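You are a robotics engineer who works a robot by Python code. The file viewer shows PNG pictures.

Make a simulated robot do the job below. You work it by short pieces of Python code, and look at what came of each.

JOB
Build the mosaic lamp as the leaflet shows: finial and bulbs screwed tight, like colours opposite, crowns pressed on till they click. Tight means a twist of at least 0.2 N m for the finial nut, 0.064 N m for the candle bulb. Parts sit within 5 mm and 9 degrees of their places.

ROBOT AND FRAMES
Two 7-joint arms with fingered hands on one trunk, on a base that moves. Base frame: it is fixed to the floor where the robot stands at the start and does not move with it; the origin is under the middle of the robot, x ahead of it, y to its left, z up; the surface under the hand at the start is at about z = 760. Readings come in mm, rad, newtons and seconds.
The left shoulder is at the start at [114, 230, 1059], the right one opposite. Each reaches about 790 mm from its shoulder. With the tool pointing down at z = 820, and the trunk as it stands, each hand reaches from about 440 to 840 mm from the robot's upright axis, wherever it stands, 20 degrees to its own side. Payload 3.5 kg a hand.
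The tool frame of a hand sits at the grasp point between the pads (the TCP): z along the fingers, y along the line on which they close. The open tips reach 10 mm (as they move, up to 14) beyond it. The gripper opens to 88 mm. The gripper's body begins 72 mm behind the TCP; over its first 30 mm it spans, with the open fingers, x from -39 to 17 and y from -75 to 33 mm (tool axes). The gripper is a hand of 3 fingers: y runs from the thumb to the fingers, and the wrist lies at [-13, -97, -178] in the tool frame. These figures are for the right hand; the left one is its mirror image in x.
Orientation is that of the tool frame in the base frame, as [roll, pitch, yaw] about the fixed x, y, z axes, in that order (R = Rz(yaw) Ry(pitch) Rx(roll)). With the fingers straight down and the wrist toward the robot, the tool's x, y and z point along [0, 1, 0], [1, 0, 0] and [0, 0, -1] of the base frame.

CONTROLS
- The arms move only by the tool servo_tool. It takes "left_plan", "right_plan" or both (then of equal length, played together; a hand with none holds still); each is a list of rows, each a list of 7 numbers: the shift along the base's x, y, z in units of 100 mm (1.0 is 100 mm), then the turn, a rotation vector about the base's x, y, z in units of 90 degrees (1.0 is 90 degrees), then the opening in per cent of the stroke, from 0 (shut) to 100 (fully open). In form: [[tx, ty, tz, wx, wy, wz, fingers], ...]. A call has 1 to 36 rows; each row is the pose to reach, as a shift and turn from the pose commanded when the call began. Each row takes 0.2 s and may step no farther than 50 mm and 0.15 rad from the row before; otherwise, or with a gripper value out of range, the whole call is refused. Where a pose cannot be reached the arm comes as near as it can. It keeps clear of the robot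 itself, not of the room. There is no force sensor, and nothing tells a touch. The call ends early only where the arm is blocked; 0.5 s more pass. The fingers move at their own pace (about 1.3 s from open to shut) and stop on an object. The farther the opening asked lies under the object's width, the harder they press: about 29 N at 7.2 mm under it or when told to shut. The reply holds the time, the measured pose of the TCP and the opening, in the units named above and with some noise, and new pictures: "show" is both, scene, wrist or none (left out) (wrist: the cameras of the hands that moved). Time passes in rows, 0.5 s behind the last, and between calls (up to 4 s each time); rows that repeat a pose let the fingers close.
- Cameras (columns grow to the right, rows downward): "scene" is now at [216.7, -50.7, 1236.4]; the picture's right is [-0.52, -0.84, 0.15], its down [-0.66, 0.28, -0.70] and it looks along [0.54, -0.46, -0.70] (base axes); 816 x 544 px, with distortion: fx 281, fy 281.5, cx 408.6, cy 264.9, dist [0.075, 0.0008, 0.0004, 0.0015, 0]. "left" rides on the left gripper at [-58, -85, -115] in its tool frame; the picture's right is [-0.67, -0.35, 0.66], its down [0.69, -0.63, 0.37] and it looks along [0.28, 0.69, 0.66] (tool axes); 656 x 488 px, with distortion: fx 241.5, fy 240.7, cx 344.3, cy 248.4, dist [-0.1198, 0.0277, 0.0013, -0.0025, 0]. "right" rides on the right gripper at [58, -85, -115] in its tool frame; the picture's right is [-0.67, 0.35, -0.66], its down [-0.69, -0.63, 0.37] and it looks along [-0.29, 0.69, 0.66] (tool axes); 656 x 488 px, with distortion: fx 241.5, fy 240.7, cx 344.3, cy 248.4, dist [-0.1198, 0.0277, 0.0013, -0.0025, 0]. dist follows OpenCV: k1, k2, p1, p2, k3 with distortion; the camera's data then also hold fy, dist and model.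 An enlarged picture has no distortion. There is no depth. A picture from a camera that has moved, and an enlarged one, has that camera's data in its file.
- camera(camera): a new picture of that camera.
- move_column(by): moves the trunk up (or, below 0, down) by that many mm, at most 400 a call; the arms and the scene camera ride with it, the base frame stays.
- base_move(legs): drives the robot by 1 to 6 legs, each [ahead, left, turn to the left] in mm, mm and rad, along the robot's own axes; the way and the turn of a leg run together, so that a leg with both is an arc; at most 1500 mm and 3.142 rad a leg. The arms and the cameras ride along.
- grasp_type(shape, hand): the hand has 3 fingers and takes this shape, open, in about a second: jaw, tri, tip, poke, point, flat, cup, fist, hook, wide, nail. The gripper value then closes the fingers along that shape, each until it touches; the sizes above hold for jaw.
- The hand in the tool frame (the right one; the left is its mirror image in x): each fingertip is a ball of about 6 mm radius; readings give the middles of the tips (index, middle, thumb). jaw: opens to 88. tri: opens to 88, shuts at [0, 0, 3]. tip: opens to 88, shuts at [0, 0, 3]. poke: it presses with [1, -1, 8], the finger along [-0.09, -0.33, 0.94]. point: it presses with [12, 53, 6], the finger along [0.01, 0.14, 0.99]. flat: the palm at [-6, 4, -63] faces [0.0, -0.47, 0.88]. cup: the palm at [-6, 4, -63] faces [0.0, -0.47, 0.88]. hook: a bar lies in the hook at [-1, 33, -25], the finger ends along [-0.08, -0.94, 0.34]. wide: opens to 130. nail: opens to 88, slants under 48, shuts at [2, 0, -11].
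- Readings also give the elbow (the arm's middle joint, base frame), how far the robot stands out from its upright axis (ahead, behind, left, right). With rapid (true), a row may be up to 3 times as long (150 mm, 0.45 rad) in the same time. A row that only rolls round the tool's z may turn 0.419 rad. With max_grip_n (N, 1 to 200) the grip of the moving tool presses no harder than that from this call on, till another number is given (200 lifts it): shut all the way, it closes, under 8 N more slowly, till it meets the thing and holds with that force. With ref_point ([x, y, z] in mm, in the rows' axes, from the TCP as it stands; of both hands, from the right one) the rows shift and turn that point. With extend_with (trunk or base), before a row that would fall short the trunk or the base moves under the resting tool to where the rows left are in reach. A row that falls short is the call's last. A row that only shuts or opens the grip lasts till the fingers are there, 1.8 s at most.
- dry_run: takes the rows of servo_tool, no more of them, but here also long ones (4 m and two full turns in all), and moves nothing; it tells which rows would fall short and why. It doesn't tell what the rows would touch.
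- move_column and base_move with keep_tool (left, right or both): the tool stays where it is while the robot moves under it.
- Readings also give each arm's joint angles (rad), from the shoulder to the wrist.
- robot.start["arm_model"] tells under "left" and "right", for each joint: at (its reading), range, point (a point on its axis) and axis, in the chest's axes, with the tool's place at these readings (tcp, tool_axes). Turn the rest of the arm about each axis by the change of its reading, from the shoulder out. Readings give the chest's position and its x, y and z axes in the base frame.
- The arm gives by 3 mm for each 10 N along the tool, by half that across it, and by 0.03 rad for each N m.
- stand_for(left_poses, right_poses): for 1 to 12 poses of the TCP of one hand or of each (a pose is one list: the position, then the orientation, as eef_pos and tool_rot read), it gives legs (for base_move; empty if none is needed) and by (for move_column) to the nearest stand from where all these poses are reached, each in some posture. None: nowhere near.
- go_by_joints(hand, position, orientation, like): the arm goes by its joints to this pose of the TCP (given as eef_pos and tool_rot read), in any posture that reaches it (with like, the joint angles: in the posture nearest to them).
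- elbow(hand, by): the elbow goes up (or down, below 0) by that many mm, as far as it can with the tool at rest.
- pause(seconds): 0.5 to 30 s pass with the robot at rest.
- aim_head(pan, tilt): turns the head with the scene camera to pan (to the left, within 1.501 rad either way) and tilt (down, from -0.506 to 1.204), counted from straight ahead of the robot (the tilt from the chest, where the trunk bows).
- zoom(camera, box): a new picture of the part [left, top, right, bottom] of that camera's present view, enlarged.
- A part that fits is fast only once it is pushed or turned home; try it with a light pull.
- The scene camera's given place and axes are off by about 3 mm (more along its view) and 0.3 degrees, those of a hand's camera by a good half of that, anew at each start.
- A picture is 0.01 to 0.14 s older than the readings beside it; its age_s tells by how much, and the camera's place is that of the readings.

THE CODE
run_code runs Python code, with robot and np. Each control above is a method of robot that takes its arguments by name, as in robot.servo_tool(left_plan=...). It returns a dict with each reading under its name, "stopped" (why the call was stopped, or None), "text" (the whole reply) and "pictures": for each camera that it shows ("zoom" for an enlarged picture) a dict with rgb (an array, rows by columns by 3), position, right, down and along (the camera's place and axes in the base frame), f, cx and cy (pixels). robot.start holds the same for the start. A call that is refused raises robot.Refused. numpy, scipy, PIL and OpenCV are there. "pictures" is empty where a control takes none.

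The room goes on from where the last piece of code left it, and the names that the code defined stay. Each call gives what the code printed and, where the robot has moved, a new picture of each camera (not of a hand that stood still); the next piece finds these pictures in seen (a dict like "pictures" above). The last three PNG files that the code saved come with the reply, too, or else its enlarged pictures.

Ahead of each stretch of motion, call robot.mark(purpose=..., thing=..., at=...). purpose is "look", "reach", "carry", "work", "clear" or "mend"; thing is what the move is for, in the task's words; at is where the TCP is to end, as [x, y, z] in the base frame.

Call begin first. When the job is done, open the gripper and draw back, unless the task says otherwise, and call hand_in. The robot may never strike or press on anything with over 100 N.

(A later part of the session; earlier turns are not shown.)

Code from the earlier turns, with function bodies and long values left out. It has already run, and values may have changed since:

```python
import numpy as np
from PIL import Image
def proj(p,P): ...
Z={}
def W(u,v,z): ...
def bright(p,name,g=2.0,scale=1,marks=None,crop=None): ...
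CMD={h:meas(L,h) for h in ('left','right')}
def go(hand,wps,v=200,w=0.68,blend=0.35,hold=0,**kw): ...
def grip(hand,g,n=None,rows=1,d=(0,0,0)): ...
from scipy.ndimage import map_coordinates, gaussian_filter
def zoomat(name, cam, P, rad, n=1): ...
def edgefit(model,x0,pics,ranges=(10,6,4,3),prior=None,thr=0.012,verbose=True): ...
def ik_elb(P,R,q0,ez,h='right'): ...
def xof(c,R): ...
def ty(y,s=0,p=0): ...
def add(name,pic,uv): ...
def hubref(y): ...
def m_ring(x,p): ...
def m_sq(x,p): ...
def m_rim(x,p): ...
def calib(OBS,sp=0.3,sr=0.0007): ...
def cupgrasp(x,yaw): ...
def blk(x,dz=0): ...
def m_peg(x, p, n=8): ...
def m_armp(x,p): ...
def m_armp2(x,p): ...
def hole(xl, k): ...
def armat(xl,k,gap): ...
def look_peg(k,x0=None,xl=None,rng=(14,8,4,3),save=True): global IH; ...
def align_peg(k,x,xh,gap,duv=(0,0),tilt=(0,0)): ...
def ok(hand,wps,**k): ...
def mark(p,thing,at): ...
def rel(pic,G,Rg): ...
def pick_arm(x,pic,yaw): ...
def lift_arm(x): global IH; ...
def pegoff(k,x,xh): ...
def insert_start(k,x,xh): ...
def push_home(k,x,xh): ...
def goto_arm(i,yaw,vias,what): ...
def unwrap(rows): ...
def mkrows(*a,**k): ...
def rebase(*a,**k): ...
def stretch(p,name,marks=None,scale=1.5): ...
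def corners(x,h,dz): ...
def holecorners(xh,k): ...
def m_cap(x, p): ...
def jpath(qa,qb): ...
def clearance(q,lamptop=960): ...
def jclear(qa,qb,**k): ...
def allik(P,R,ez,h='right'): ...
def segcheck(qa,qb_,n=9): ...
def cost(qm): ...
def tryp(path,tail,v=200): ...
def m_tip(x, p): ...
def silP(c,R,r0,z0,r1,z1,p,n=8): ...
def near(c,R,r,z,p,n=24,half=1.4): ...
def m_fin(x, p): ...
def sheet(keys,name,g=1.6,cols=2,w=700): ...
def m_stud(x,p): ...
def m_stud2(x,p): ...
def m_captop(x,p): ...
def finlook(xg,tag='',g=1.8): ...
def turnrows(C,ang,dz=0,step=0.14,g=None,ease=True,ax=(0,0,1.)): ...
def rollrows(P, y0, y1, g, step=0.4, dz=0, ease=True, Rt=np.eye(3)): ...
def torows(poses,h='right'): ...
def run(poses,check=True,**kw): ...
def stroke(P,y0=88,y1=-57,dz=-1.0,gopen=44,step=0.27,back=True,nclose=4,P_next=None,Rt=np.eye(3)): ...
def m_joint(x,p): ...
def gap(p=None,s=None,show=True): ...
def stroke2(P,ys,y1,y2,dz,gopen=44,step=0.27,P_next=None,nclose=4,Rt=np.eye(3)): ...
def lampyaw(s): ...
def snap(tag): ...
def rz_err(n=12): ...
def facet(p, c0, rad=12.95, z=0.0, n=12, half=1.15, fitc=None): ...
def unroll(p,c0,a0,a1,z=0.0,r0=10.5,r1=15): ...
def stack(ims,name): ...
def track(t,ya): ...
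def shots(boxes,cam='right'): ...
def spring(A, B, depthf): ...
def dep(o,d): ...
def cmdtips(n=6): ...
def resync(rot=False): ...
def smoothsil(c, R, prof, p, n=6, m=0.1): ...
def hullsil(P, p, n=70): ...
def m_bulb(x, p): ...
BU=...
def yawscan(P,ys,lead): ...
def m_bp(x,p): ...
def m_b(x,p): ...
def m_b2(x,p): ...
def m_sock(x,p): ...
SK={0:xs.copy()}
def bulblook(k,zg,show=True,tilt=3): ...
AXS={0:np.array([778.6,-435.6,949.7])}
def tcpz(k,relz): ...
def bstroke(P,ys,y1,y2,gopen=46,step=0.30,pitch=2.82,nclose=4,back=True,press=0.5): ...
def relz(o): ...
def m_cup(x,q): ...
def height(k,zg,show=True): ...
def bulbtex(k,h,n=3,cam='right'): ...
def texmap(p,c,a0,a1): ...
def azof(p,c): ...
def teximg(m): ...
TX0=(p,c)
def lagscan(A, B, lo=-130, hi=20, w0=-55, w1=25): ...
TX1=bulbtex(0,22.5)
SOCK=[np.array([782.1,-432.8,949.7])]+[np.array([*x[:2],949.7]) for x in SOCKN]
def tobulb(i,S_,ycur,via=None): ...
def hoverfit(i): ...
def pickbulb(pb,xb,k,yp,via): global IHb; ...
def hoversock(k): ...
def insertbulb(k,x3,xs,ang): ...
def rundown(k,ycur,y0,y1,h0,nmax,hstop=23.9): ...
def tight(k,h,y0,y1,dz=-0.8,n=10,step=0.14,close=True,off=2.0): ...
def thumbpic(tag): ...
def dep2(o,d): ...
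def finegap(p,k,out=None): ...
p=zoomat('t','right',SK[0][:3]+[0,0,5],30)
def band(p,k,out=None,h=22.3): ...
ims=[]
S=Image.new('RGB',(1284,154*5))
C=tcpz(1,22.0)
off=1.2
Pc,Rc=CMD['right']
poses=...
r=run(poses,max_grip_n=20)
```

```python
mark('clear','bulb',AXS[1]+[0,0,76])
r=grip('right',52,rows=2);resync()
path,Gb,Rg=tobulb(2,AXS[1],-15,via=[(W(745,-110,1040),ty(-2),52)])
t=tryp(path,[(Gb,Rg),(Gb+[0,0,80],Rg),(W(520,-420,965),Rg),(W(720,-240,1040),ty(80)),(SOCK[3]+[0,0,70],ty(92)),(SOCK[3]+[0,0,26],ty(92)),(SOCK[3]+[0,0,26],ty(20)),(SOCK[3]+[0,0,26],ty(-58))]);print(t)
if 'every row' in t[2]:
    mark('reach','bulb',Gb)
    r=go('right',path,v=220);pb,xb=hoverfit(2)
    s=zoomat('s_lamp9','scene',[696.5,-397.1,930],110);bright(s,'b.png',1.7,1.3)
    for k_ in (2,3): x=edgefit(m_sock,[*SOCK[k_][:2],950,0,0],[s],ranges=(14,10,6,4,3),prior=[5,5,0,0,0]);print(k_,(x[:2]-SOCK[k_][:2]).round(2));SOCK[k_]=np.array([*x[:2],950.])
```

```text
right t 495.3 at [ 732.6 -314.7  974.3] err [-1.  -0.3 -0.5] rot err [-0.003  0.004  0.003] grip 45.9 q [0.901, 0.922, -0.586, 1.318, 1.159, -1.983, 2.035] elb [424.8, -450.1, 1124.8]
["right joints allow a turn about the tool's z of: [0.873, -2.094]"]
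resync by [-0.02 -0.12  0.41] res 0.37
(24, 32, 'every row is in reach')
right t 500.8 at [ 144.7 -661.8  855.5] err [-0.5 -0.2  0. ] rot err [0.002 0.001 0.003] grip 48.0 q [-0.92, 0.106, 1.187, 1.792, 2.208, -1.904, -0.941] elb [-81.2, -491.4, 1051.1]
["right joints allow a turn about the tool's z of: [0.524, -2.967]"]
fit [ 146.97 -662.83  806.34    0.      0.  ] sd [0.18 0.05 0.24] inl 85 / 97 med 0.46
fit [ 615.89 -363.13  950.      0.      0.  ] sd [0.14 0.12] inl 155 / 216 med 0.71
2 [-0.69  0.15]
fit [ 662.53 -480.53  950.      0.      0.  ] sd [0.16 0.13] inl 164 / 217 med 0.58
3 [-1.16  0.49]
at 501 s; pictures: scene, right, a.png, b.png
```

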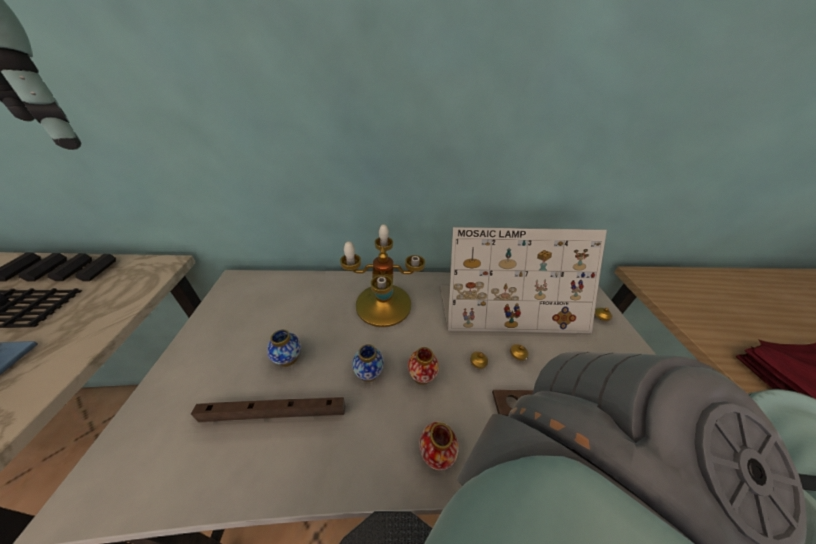

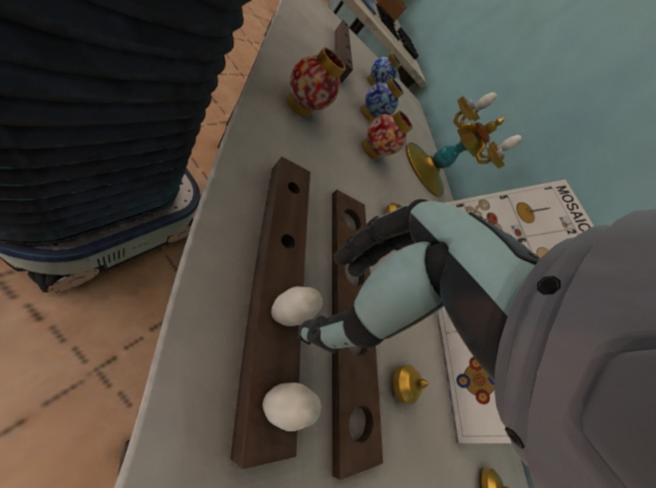

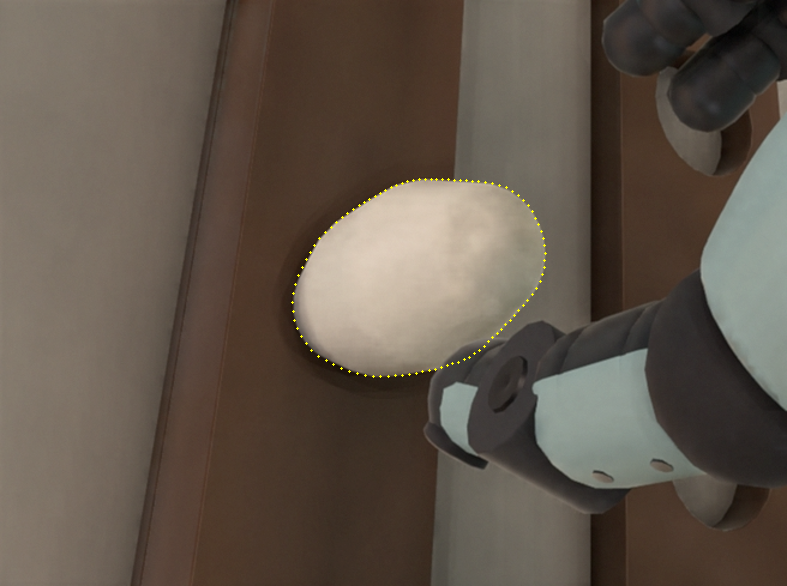

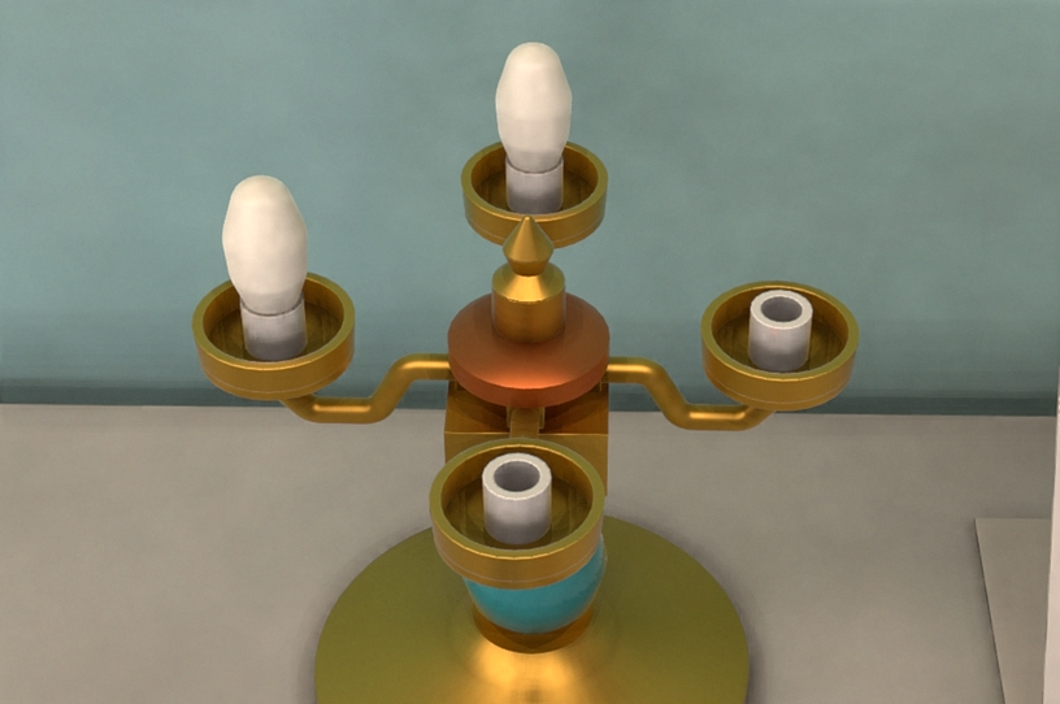

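```python
r=pickbulb(pb,xb,3,92,[(W(520,-440,965),None,None),(W(700,-250,1036),ty(82),None)])
if r: x3,xs=hoversock(3)
```

```text
right t 502.0 at [ 143.  -661.1  808.3] err [-2.   1.2 -0.6] rot err [0.003 0.003 0.001] grip 38.9 q [-0.813, 0.072, 1.197, 1.679, 2.091, -1.899, -1.047] elb [-64.6, -476.9, 1023.8]
["right joints allow a turn about the tool's z of: [0.524, -2.793]"]
right t 503.9 at [ 142.9 -661.1  808.5] err [-2.1  1.2 -0.4] rot err [ 0.002  0.005 -0.   ] grip 20.5 q [-0.813, 0.072, 1.197, 1.681, 2.091, -1.899, -1.047] elb [-64.6, -476.9, 1023.8]
["right joints allow a turn about the tool's z of: [0.524, -2.793]"]
[[5.0, 15.5, 4.4], [-9.1, 17.4, 2.8], [-0.5, -18.0, 2.8]]
fit [ 146.57 -663.92  806.06    1.08    0.9 ] sd [0.42 0.08 0.45 0.42 0.8 ] inl 48 / 74 med 0.74
in hand [-3.2  2.   3.5]
(22, 25, 'every row is in reach')
right t 509.2 at [ 659.7 -479.3 1002.5] err [-0.5  0.4 -0.5] rot err [ 0.006 -0.001 -0.   ] grip 20.6 q [0.422, 1.203, 0.082, 1.117, 2.217, -1.799, -0.531] elb [352.1, -573.8, 1134.2]
["right joints allow a turn about the tool's z of: [2.618, -0.698]"]
[[4.8, 15.6, 3.8], [-9.1, 17.4, 2.8], [-0.5, -18.0, 2.8]]
fit [ 661.41 -480.81 1000.86    0.39   -0.73    6.8   -35.15    0.14] sd [0.13 0.1  0.19 0.23 0.32] inl 139 / 233 med 0.79
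in hand [-3.5  0.4  2.6]
fit [ 661.85 -480.1   950.53   -0.14    0.38] sd [0.1  0.08 0.15 0.34 0.34] inl 252 / 409 med 0.7
right foot - socket [-0.1  -0.6  15.17]
scene foot - socket [-0.45  0.28 15.18]
both [ 0.01 -0.47 15.17]
at 509 s; pictures: scene, right, a.png, b.png
```

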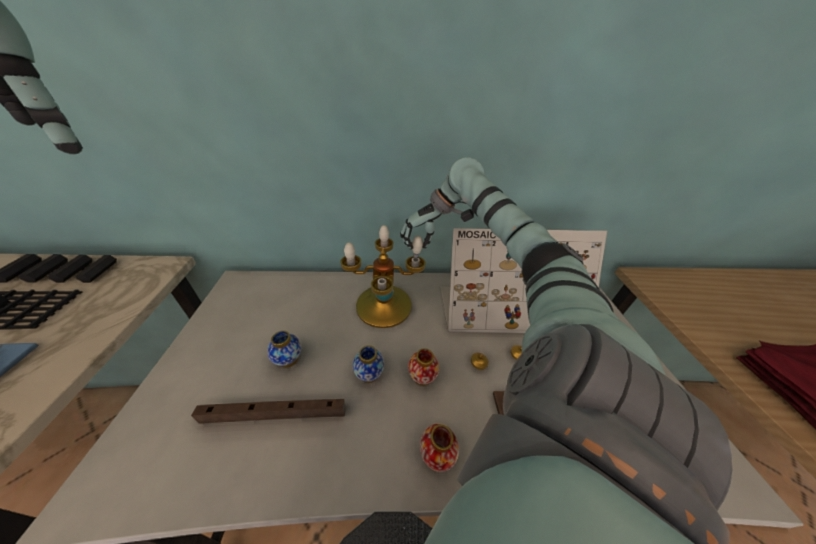

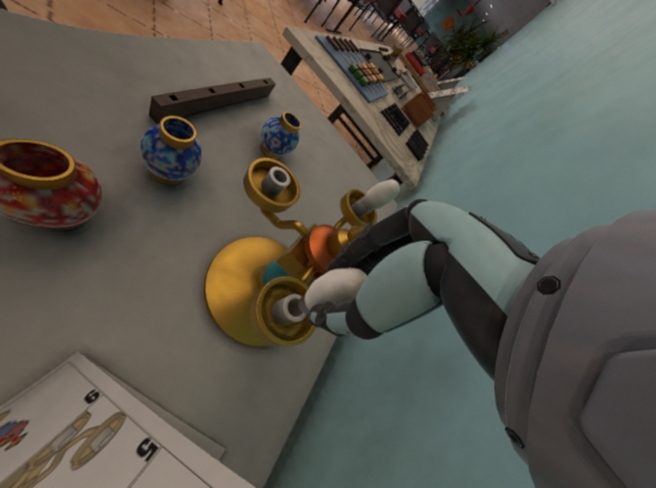

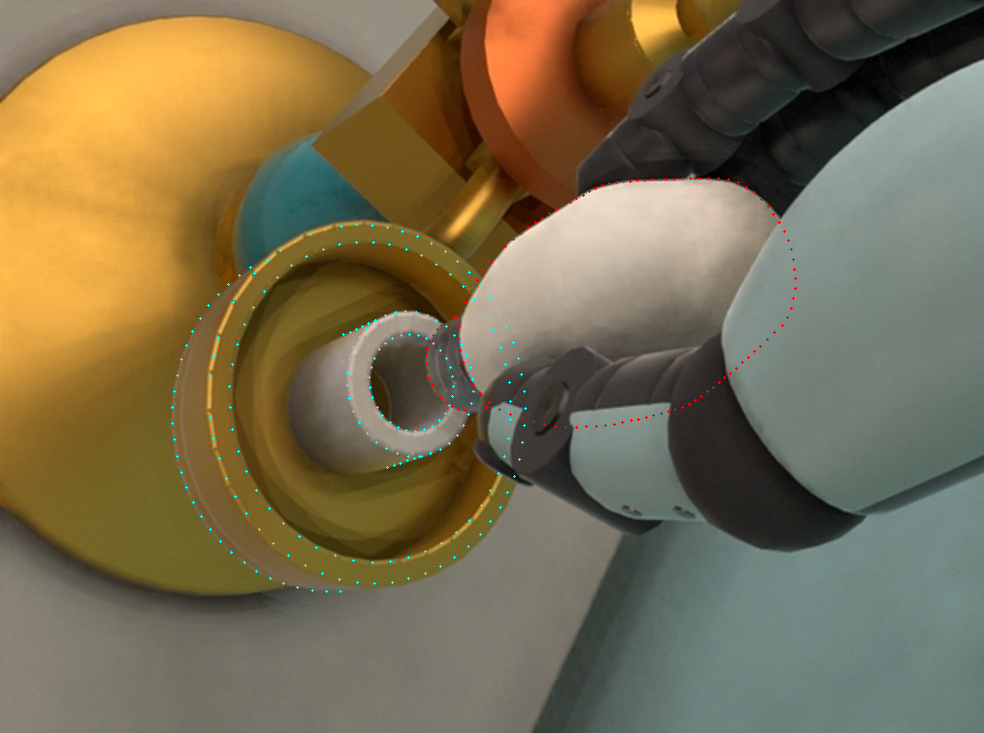

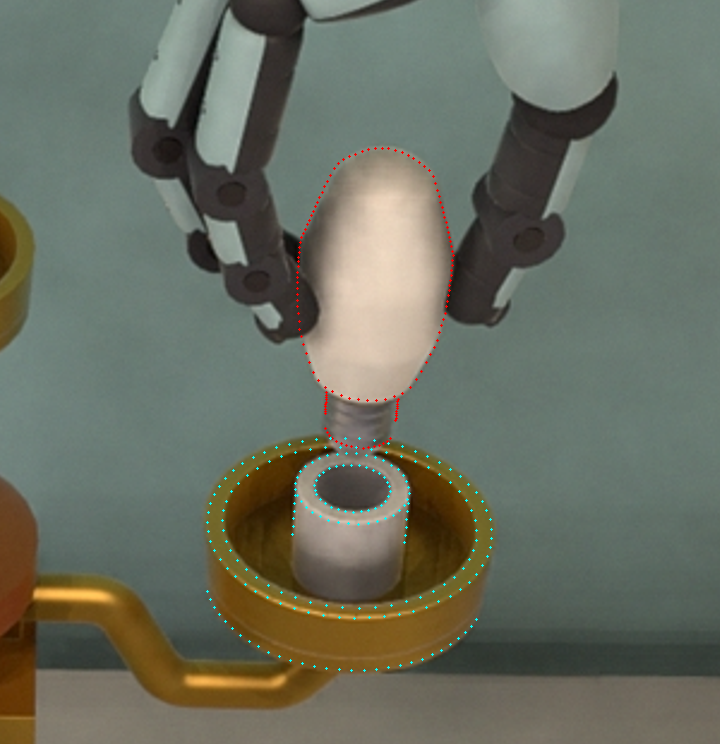

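```python
r=insertbulb(3,x3,xs,-146)
if r:
    AXS[3]=np.array([661.7,-480.0,950.3]);HB=rundown(3,-54,94,-56,29.6,6,hstop=22.9);thumbpic('i');band(Z['thi'],3)
```

```text
right t 510.9 at [ 658.7 -480.8  983.4] err [-2.  -1.9  2.1] rot err [ 0.002  0.003 -0.   ] grip 20.6 q [0.435, 1.173, 0.059, 1.079, 2.183, -1.791, -0.56] elb [353.7, -566.7, 1127.6]
["right joints allow a turn about the tool's z of: [2.618, -0.698]"]
right socket [ 662.07 -479.5   950.55   -0.2     0.99] bulb rel [-0.04  0.13 30.73] tilt [-0.6  0.5]
scene socket [ 661.31 -480.06  950.54   -0.19    0.62] bulb rel [ 0.01 -0.01 31.4 ] tilt [1.2 0.6]
right t 515.3 at [ 662.4 -481.   980.5] err [-1.1 -0.6  0.3] rot err [-0. -0. -0.] grip 21.7 q [0.586, 1.119, -0.297, 1.471, 1.541, -2.512, 2.784] elb [378.4, -535.6, 1122.7]
["right joints allow a turn about the tool's z of: [0.175, -3.142]"]
[[5.3, 15.8, 3.3], [-10.9, 16.0, 3.2], [0.2, -18.0, 1.8]]
right socket [ 663.   -481.05  950.56    0.5    -0.06] bulb rel [-0.08  0.05 29.99] tilt [ 1.3 -0.5]
scene socket [ 662.31 -480.38  950.55   -0.04    0.85] bulb rel [-0.15 -0.27 29.31] tilt [1.3 0.2]
right t 518.8 at [ 661.8 -479.6  983.2] err [0.1 0.4 0.3] rot err [ 0.007 -0.007  0.004] grip 40.6 q [0.435, 1.192, 0.038, 1.072, 2.227, -1.778, -0.616] elb [353.3, -569.2, 1129.6]
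["right joints allow a turn about the tool's z of: [2.618, -0.698]"]
height [29.09 30.35] socket [ 662.6 -480. ] [ 661.6 -480.3]
right t 525.7 at [ 662.8 -480.5  982.3] err [ 1.1 -0.5  0.5] rot err [0.004 0.001 0.006] grip 39.1 q [0.449, 1.189, 0.023, 1.049, 2.229, -1.784, -0.625] elb [353.1, -568.0, 1132.4]
["right joints allow a turn about the tool's z of: [2.618, -0.698]"]
height [28.59 28.64] socket [ 661.2 -480.5] [ 662.3 -480.4]
right t 533.0 at [ 660.8 -479.5  980.4] err [-0.9  0.5 -0.3] rot err [ 0.012 -0.002  0.003] grip 39.6 q [0.438, 1.206, -0.005, 1.056, 2.251, -1.751, -0.644] elb [354.2, -571.6, 1134.5]
["right joints allow a turn about the tool's z of: [2.793, -0.698]"]
height [26.49 27.38] socket [ 661.7 -480.3] [ 662.4 -480.5]
right t 540.5 at [ 660.7 -480.4  978.5] err [-1.  -0.4 -0.6] rot err [ 0.007 -0.004  0.005] grip 39.2 q [0.433, 1.215, -0.021, 1.065, 2.257, -1.73, -0.651] elb [350.4, -572.1, 1135.8]
["right joints allow a turn about the tool's z of: [2.793, -0.698]"]
height [25.77 25.99] socket [ 662.6 -479.9] [ 662.5 -480.6]
right t 547.9 at [ 661.  -479.3  979.6] err [-0.7  0.7  1.6] rot err [ 0.006 -0.005  0.003] grip 39.9 q [0.438, 1.236, -0.059, 1.059, 2.278, -1.702, -0.667] elb [351.6, -573.3, 1137.7]
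["right joints allow a turn about the tool's z of: [2.793, -0.698]"]
height [24.77 25.06] socket [ 661.8 -480.2] [ 662.5 -480.6]
right t 555.4 at [ 661.8 -478.3  978.6] err [0.1 1.7 1.6] rot err [ 0.008 -0.002  0.003] grip 39.9 q [0.438, 1.25, -0.087, 1.061, 2.299, -1.679, -0.679] elb [352.8, -575.1, 1142.1]
["right joints allow a turn about the tool's z of: [2.793, -0.698]"]
height [24.14 23.93] socket [ 662.2 -479.7] [ 662.6 -480.7]
right t 562.6 at [ 661.4 -479.2  976.1] err [-0.3  0.8 -0.1] rot err [ 0.002 -0.006  0.004] grip 39.9 q [0.44, 1.255, -0.115, 1.058, 2.3, -1.656, -0.698] elb [353.6, -577.2, 1147.6]
["right joints allow a turn about the tool's z of: [2.793, -0.698]"]
height [22.66 22.65] socket [ 662.5 -480.4] [ 662.3 -480.4]
[[29.09, 30.35], [28.59, 28.64], [26.49, 27.38], [25.77, 25.99], [24.77, 25.06], [24.14, 23.93], [22.66, 22.65]]
band 2.84 elev 55.6 gap 1.49
at 563 s; pictures: scene, right, a.png, b.png
```

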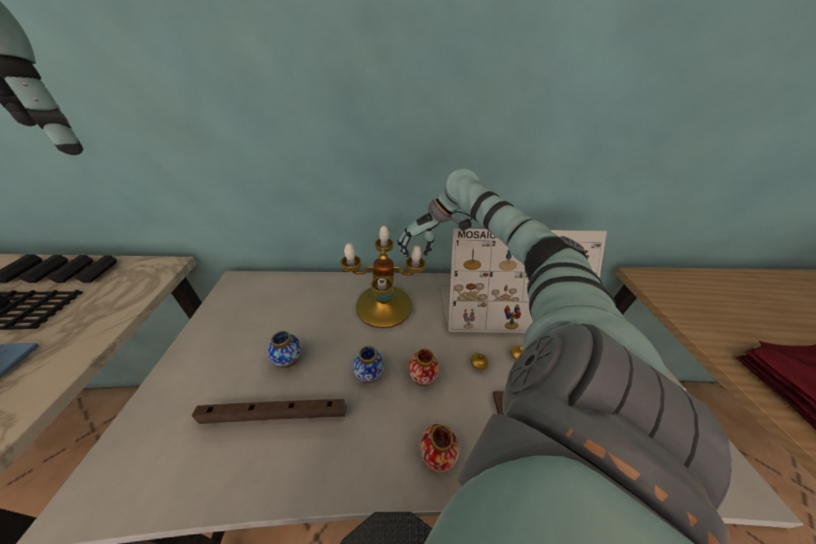

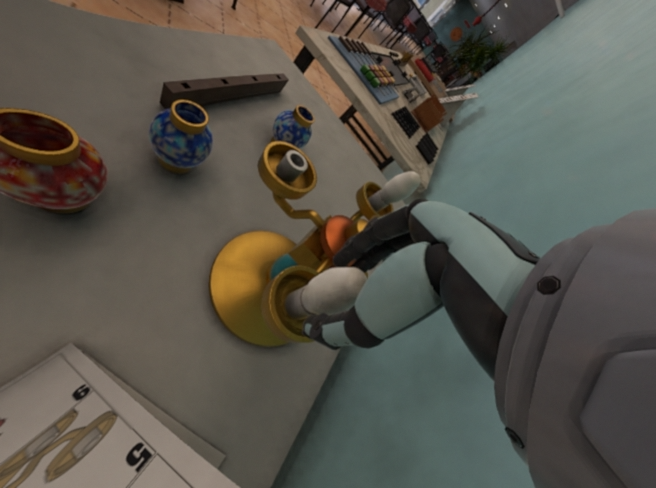

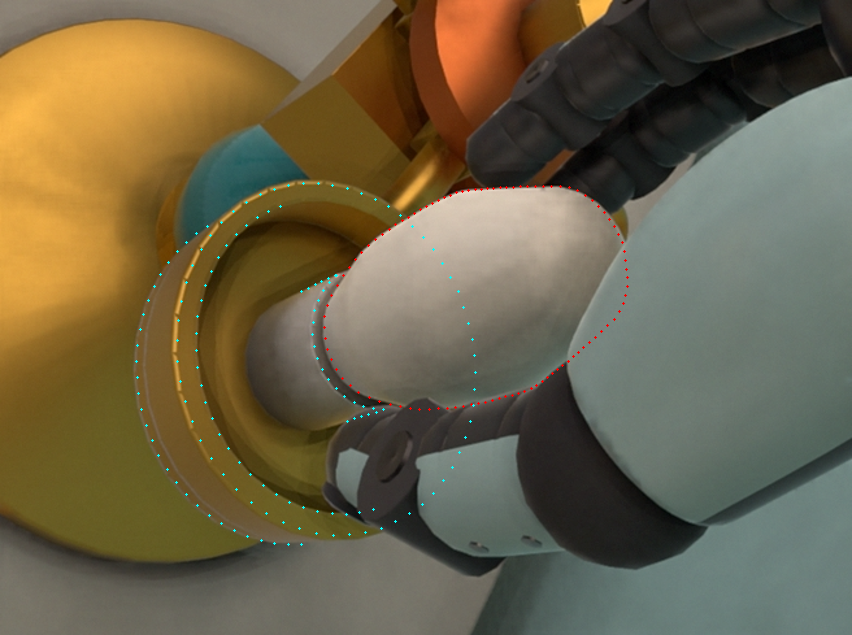

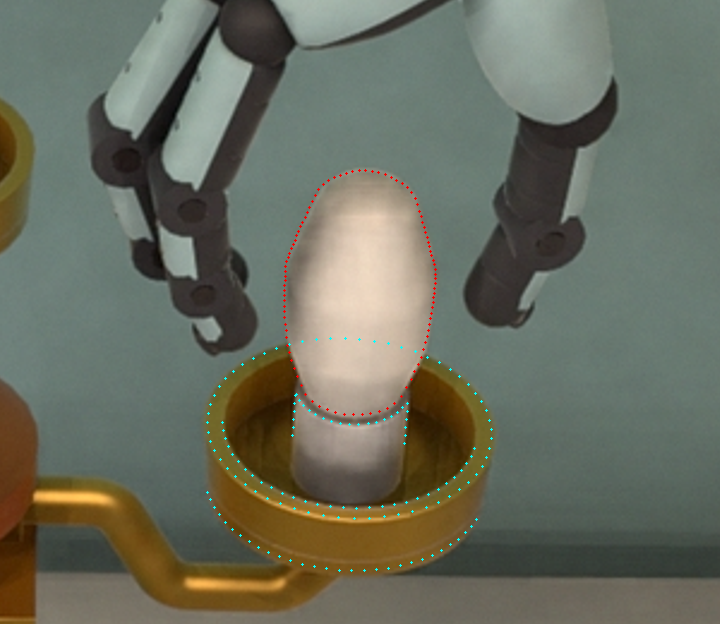

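```python
AXS[3]=np.array([662.3,-480.4,950.3])
r=tight(3,22.4,94,4,dz=-0.45,n=18,step=0.14,off=1.8);thumbpic('j');band(Z['thj'],3)
sheet(['thi','thj'],'a.png',1.7,2,700)
```

```text
right t 566.4 at [ 662.7 -477.9  974.5] err [-0.2  0.8 -0.7] rot err [-0.002 -0.004  0.008] grip 19.3 q [0.255, 1.482, -0.293, 1.714, 1.257, -1.339, 1.517] elb [318.6, -610.6, 1191.8]
["right joints allow a turn about the tool's z of: [1.222, -2.094]"]
[[6.1, 15.3, 2.8], [-9.0, 16.8, 3.1], [-5.8, -16.5, 2.1]] [ 0.65    2.1827  0.0795 -0.0038 -0.0011  0.0081]
band 2.42 elev 55.1 gap 1.1
at 566 s; pictures: scene, right, a.png
```

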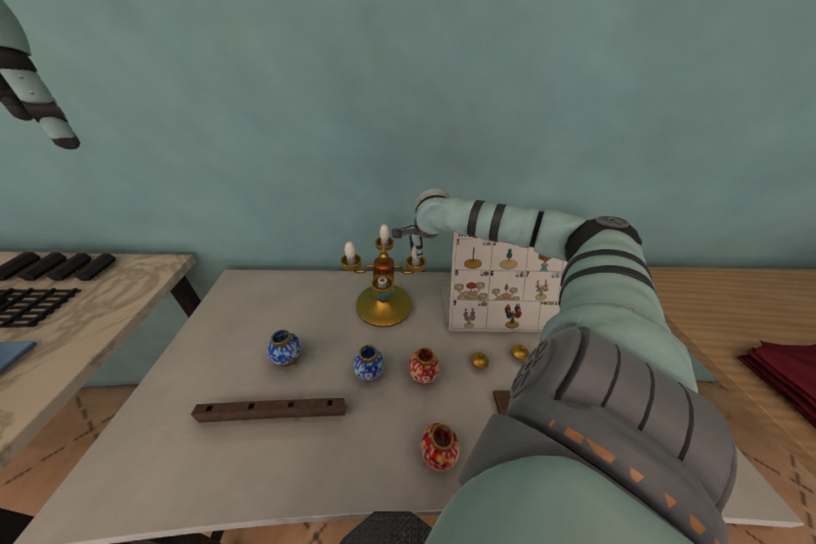

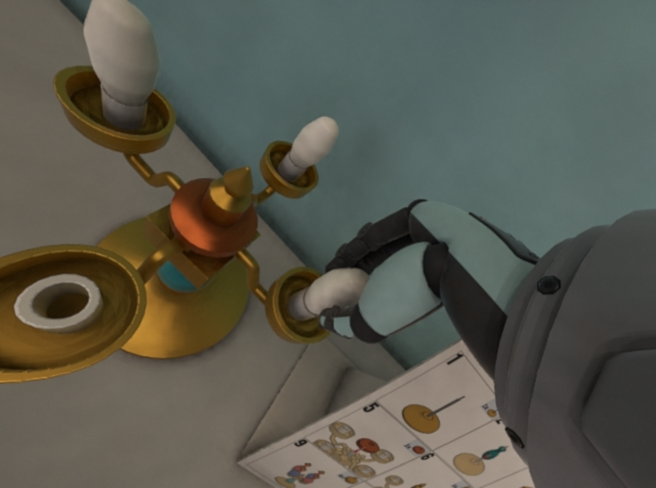

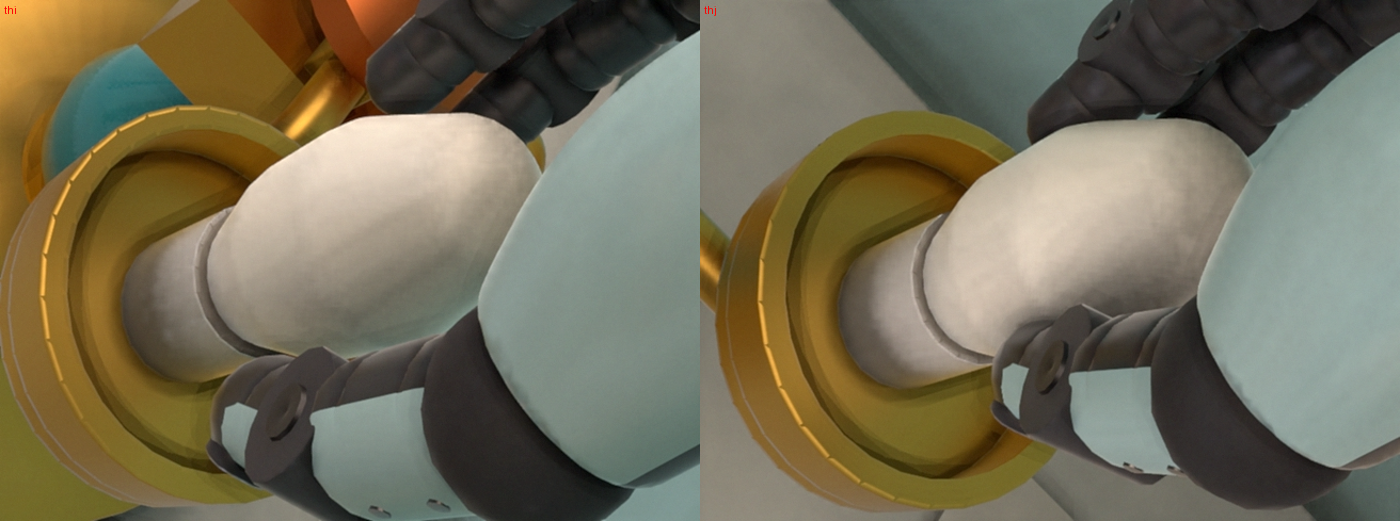

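```python
mark('clear','bulb',AXS[3]+[0,0,76])
r=grip('right',52,rows=2);resync()
b=BU[3];Rg=ty(60);Gb=b+1.5*Rg[:,0]+[0,0,1.5]
path=[(np.array([*AXS[3][:2],1026.]),None,52,110),(W(680,-320,1020),ty(40),52),(W(500,-580,920),ty(58),52),(Gb+[0,0,66],Rg,52),(Gb+[0,0,48],Rg,52,100)]
t=tryp(path,[(Gb,Rg),(Gb+[0,0,80],Rg),(W(520,-440,965),Rg),(W(660,-170,1040),ty(80)),(SOCK[2]+[0,0,70],ty(92)),(SOCK[2]+[0,0,26],ty(92)),(SOCK[2]+[0,0,26],ty(20)),(SOCK[2]+[0,0,26],ty(-50))]);print(t)
if 'every row' in t[2]:
    mark('reach','bulb',Gb)
    r=go('right',path,v=220);pb,xb=hoverfit(3)
    s=zoomat('s_lamp10','scene',[696.5,-397.1,930],110);bright(s,'b.png',1.7,1.3)
    for k_ in (2,): x=edgefit(m_sock,[*SOCK[k_][:2],950,0,0],[s],ranges=(14,10,6,4,3),prior=[5,5,0,0,0]);print(k_,(x[:2]-SOCK[k_][:2]).round(2));SOCK[k_]=np.array([*x[:2],950.])
```

```text
right t 568.0 at [ 662.  -478.3  975.1] err [-0.9  0.4 -0.1] rot err [-0.005 -0.002 -0.001] grip 45.2 q [0.262, 1.478, -0.297, 1.709, 1.262, -1.351, 1.52] elb [321.4, -611.7, 1186.4]
["right joints allow a turn about the tool's z of: [1.222, -2.094]"]
resync by [-0.28 -0.11 -0.62] res 0.7
(22, 30, 'every row is in reach')
right t 573.3 at [ 117.6 -723.8  855.4] err [-1.4  0.2 -0.1] rot err [ 0.004 -0.    -0.003] grip 45.2 q [-0.944, 0.26, 1.208, 1.482, 2.307, -1.943, -1.093] elb [-72.0, -533.4, 1072.9]
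["right joints allow a turn about the tool's z of: [1.222, -2.793]"]
fit [ 119.25 -725.65  806.31    0.      0.  ] sd [0.18 0.05 0.24] inl 85 / 99 med 0.28
fit [ 615.87 -363.16  950.      0.      0.  ] sd [0.14 0.12] inl 154 / 217 med 0.71
2 [-0.01 -0.03]
at 573 s; pictures: scene, right, a.png, b.png
```

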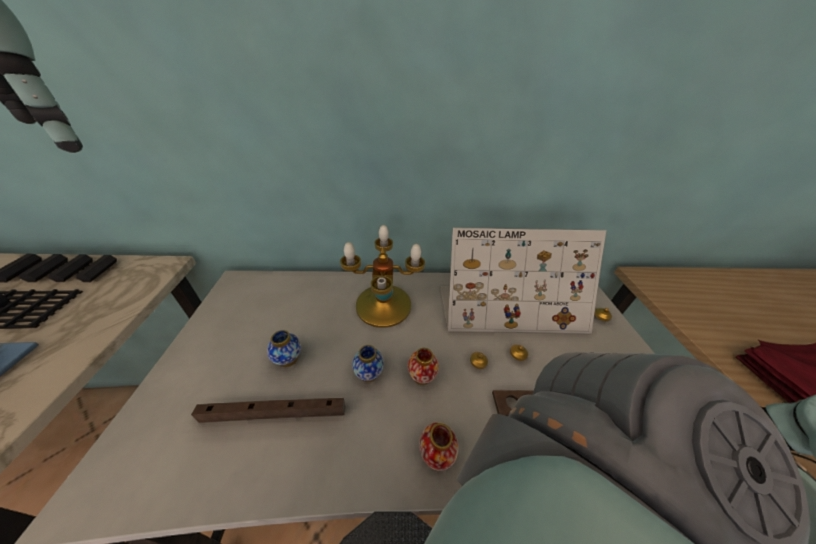

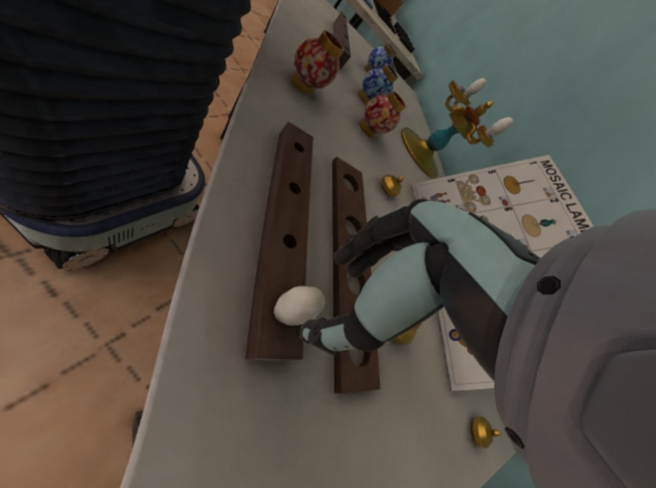

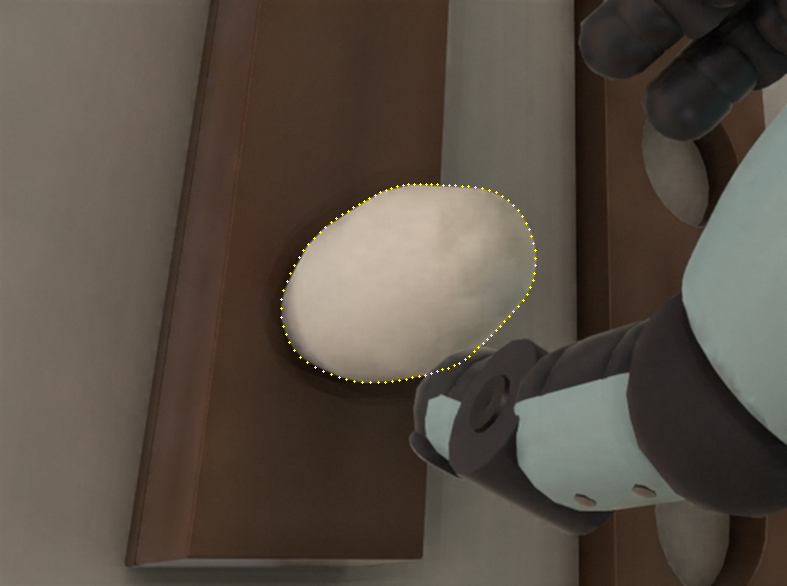

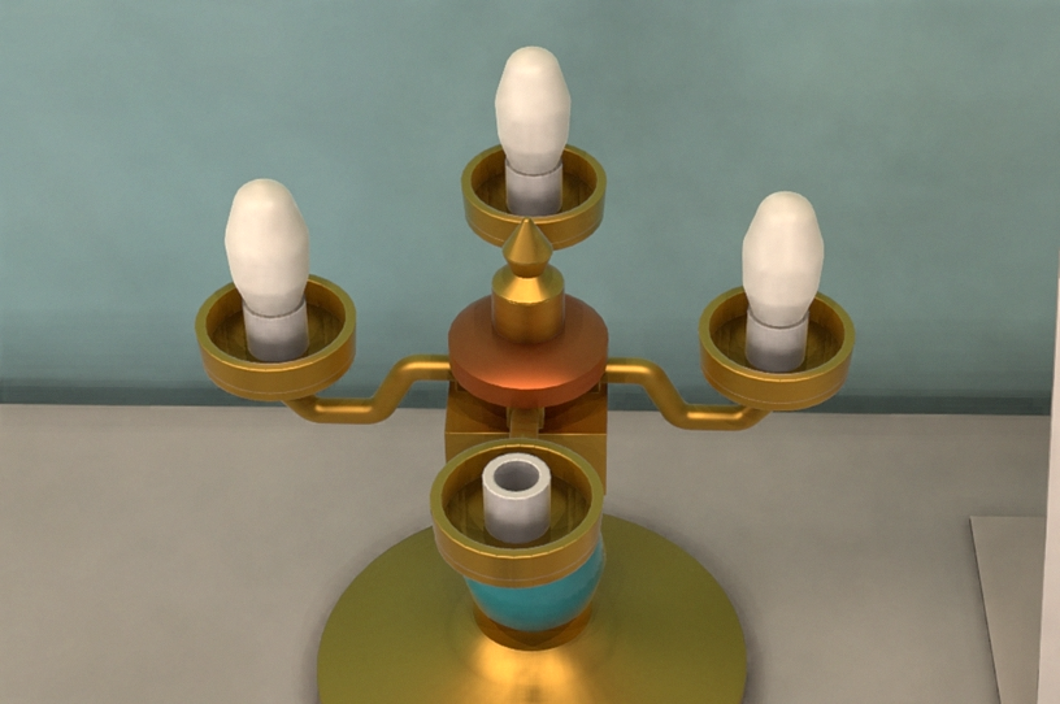

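```python
r=pickbulb(pb,xb,2,92,[(W(500,-500,950),None,None),(W(650,-200,1030),ty(85),None)])
if r: x3,xs=hoversock(2)
```

```text
right t 574.8 at [ 121.1 -726.9  809.4] err [ 0.1 -2.   0.1] rot err [-0.002 -0.004  0.005] grip 39.2 q [-0.836, 0.25, 1.22, 1.365, 2.196, -1.934, -1.201] elb [-52.0, -529.5, 1041.2]
["right joints allow a turn about the tool's z of: [1.222, -2.793]"]
right t 576.5 at [ 121.2 -726.9  809.7] err [ 0.2 -2.   0.4] rot err [-0.002 -0.004  0.005] grip 20.0 q [-0.836, 0.25, 1.22, 1.365, 2.196, -1.934, -1.199] elb [-52.0, -529.5, 1041.2]
["right joints allow a turn about the tool's z of: [1.222, -2.793]"]
[[4.6, 17.2, 3.3], [-9.2, 15.5, 3.0], [0.6, -18.9, 2.7]]
fit [ 120.52 -724.47  805.89   -1.12    1.46] sd [0.4  0.08 0.43 0.36 0.67] inl 57 / 81 med 0.56
in hand [0.7 0.5 3.5]
(23, 26, 'every row is in reach')
right t 581.4 at [ 615.8 -362.  1002.4] err [ 2.3  0.3 -0.6] rot err [ 0.002 -0.002  0.002] grip 19.6 q [0.337, 1.155, 0.03, 1.595, 2.051, -1.609, -0.195] elb [337.5, -573.4, 1111.4]
["right joints allow a turn about the tool's z of: [2.094, -1.222]"]
[[6.2, 16.8, 4.4], [-8.5, 13.8, 3.0], [0.6, -18.9, 2.7]]
fit [ 613.73 -362.09 1000.03   -1.66   -0.14    6.8   -35.15    0.14] sd [0.11 0.07 0.16 0.2  0.27] inl 181 / 255 med 0.54
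in hand [ 0.7 -0.2  2.9]
fit [ 615.69 -362.72  950.8     0.01   -0.2 ] sd [0.11 0.08 0.17 0.36 0.33] inl 221 / 405 med 0.9
right foot - socket [-2.11 -0.69 14.1 ]
scene foot - socket [-2.19  0.48 14.08]
both [-1.87 -0.39 14.09]
at 581 s; pictures: scene, right, a.png, b.png
```

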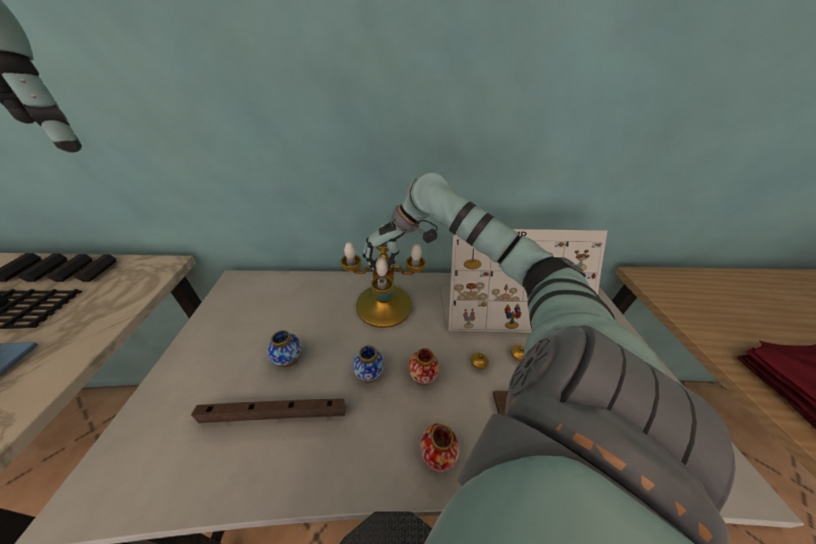

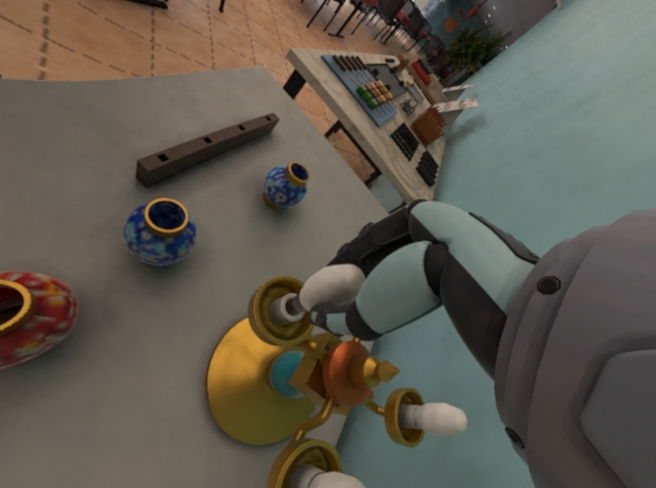

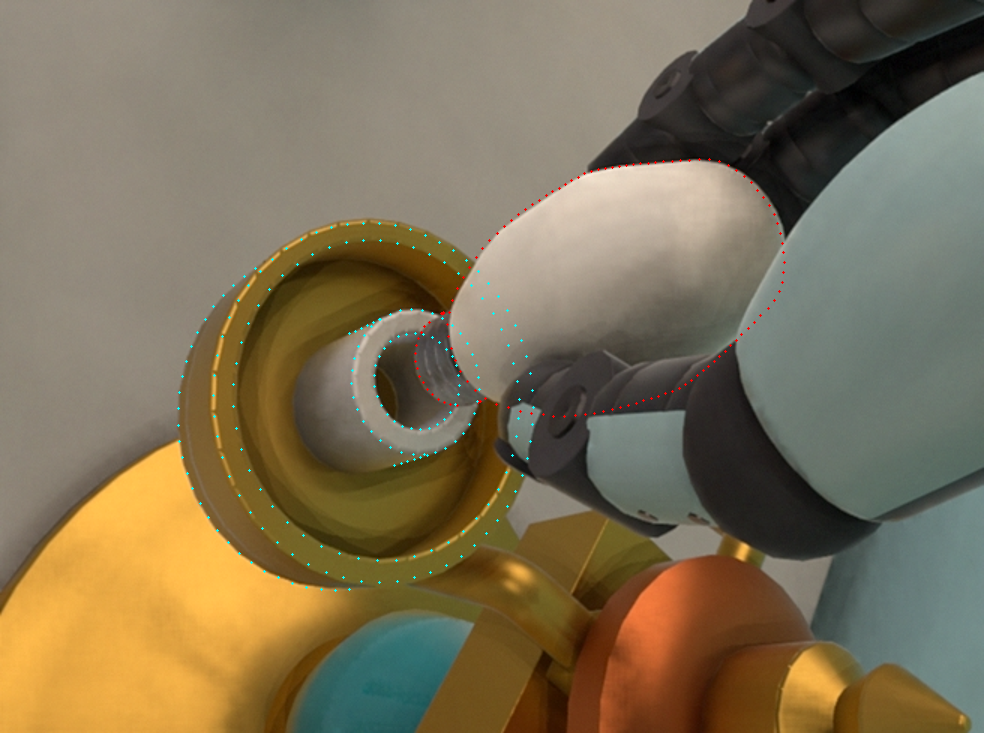

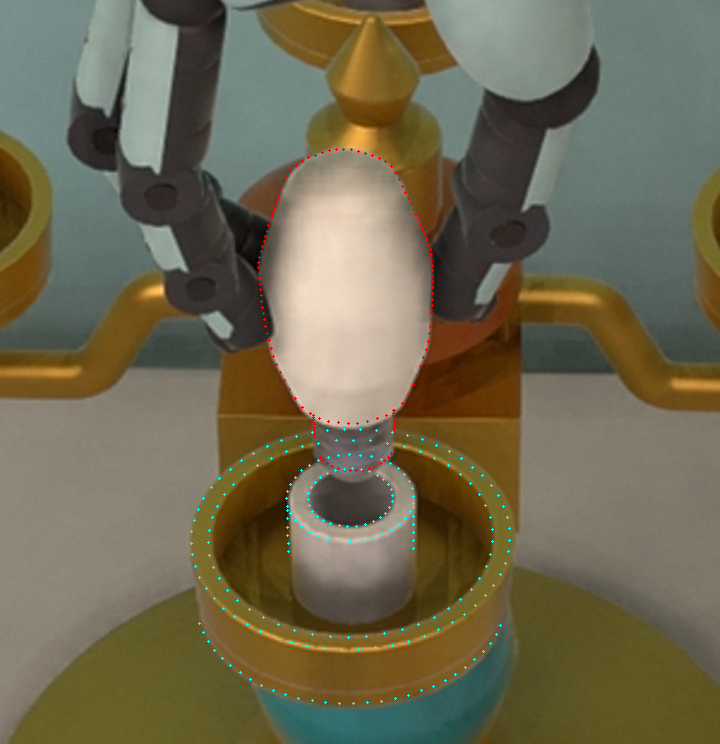

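```python
C=xs[:3]+[0,0,30]
for y1 in (-35,-45,-55,-65):
    rows=torows([(C,ty(92),0)]+rollrows(C,92,y1,0,0.25));print(y1,robot.dry_run(right_plan=rows)['text'].split('\n')[0][:150])
for ez in (1040,1080,1120,1160):
    print(ez,[(y,ik_elb(C,ty(y),np.array([0.5,1,0,1.5,1.2,-1.8,1.0]),ez)[0].round(2).tolist()) for y in (-55,100)])
```

```text
-35 every row is in reach
-45 every row is in reach
-55 every row is in reach
-65 every row is in reach
1040 [(-55, [0.98, -0.21, 0.95, 1.67, -0.65, -2.03, 1.49]), (100, [0.44, 0.79, 0.31, 1.49, 1.99, -2.14, -0.18])]
1080 [(-55, [1.18, -0.3, 1.25, 1.67, -0.96, -1.74, 1.31]), (100, [0.39, 1.01, 0.09, 1.49, 2.06, -1.81, -0.31])]
1120 [(-55, [1.37, -0.33, 1.52, 1.68, -1.19, -1.51, 1.21]), (100, [0.39, 1.18, -0.11, 1.49, 2.15, -1.57, -0.41])]
1160 [(-55, [1.54, -0.32, 1.77, 1.68, -1.4, -1.31, 1.16]), (100, [0.44, 1.34, -0.33, 1.49, 2.25, -1.37, -0.53])]
at 581 s; pictures: scene
```

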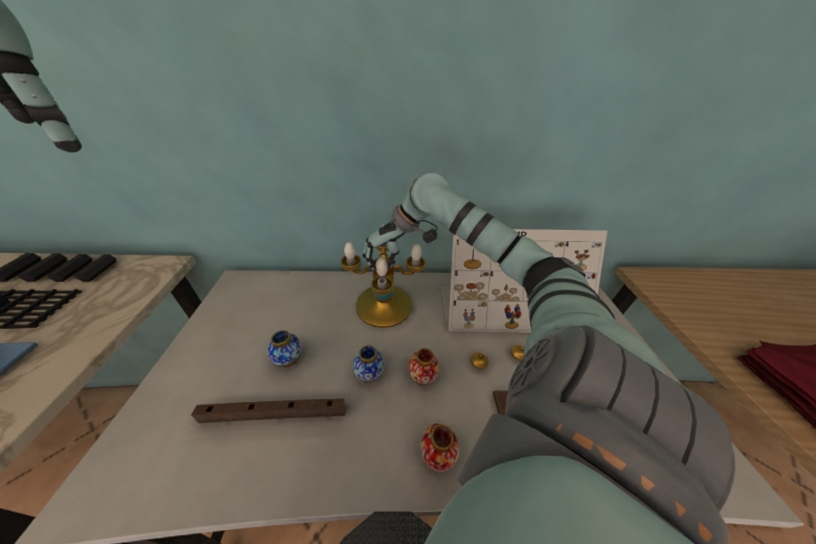

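```python
xs2=xs.copy();xs2[1]-=0.0
r=insertbulb(2,x3,xs2,-137)
```

```text
right t 582.8 at [ 616.8 -362.8  984. ] err [1.3 0.2 1.6] rot err [-0.    -0.001  0.003] grip 19.6 q [0.316, 1.114, 0.037, 1.567, 2.032, -1.583, -0.25] elb [331.2, -571.8, 1099.4]
["right joints allow a turn about the tool's z of: [2.269, -1.222]"]
right socket [ 615.43 -362.8   950.82    0.15    0.01] bulb rel [-0.02  0.11 30.35] tilt [-0.8  0.8]
scene socket [ 615.92 -362.94  950.82    0.04   -0.11] bulb rel [-0.01 -0.03 30.62] tilt [0.9 2.2]
right t 587.7 at [ 615.1 -363.6  982. ] err [-0.5 -1.2  0.7] rot err [-0.006  0.003 -0.003] grip 19.3 q [0.668, 0.075, 0.45, 1.763, 0.161, -2.562, 1.888] elb [335.0, -294.5, 983.9]
["right joints allow a turn about the tool's z of: [1.222, -3.84]"]
[[5.4, 16.0, 2.7], [-8.0, 15.1, 3.3], [0.0, -18.2, 2.4]]
right socket [ 614.6  -363.98  950.84   -0.08    0.06] bulb rel [-0.1   0.01 29.7 ] tilt [ 1.1 -0.6]
scene socket [ 614.43 -359.95  950.79    0.41    0.26] bulb rel [-0.33 -0.88 31.54] tilt [5.4 1.4]
at 588 s; pictures: scene, right, a.png, b.png
```

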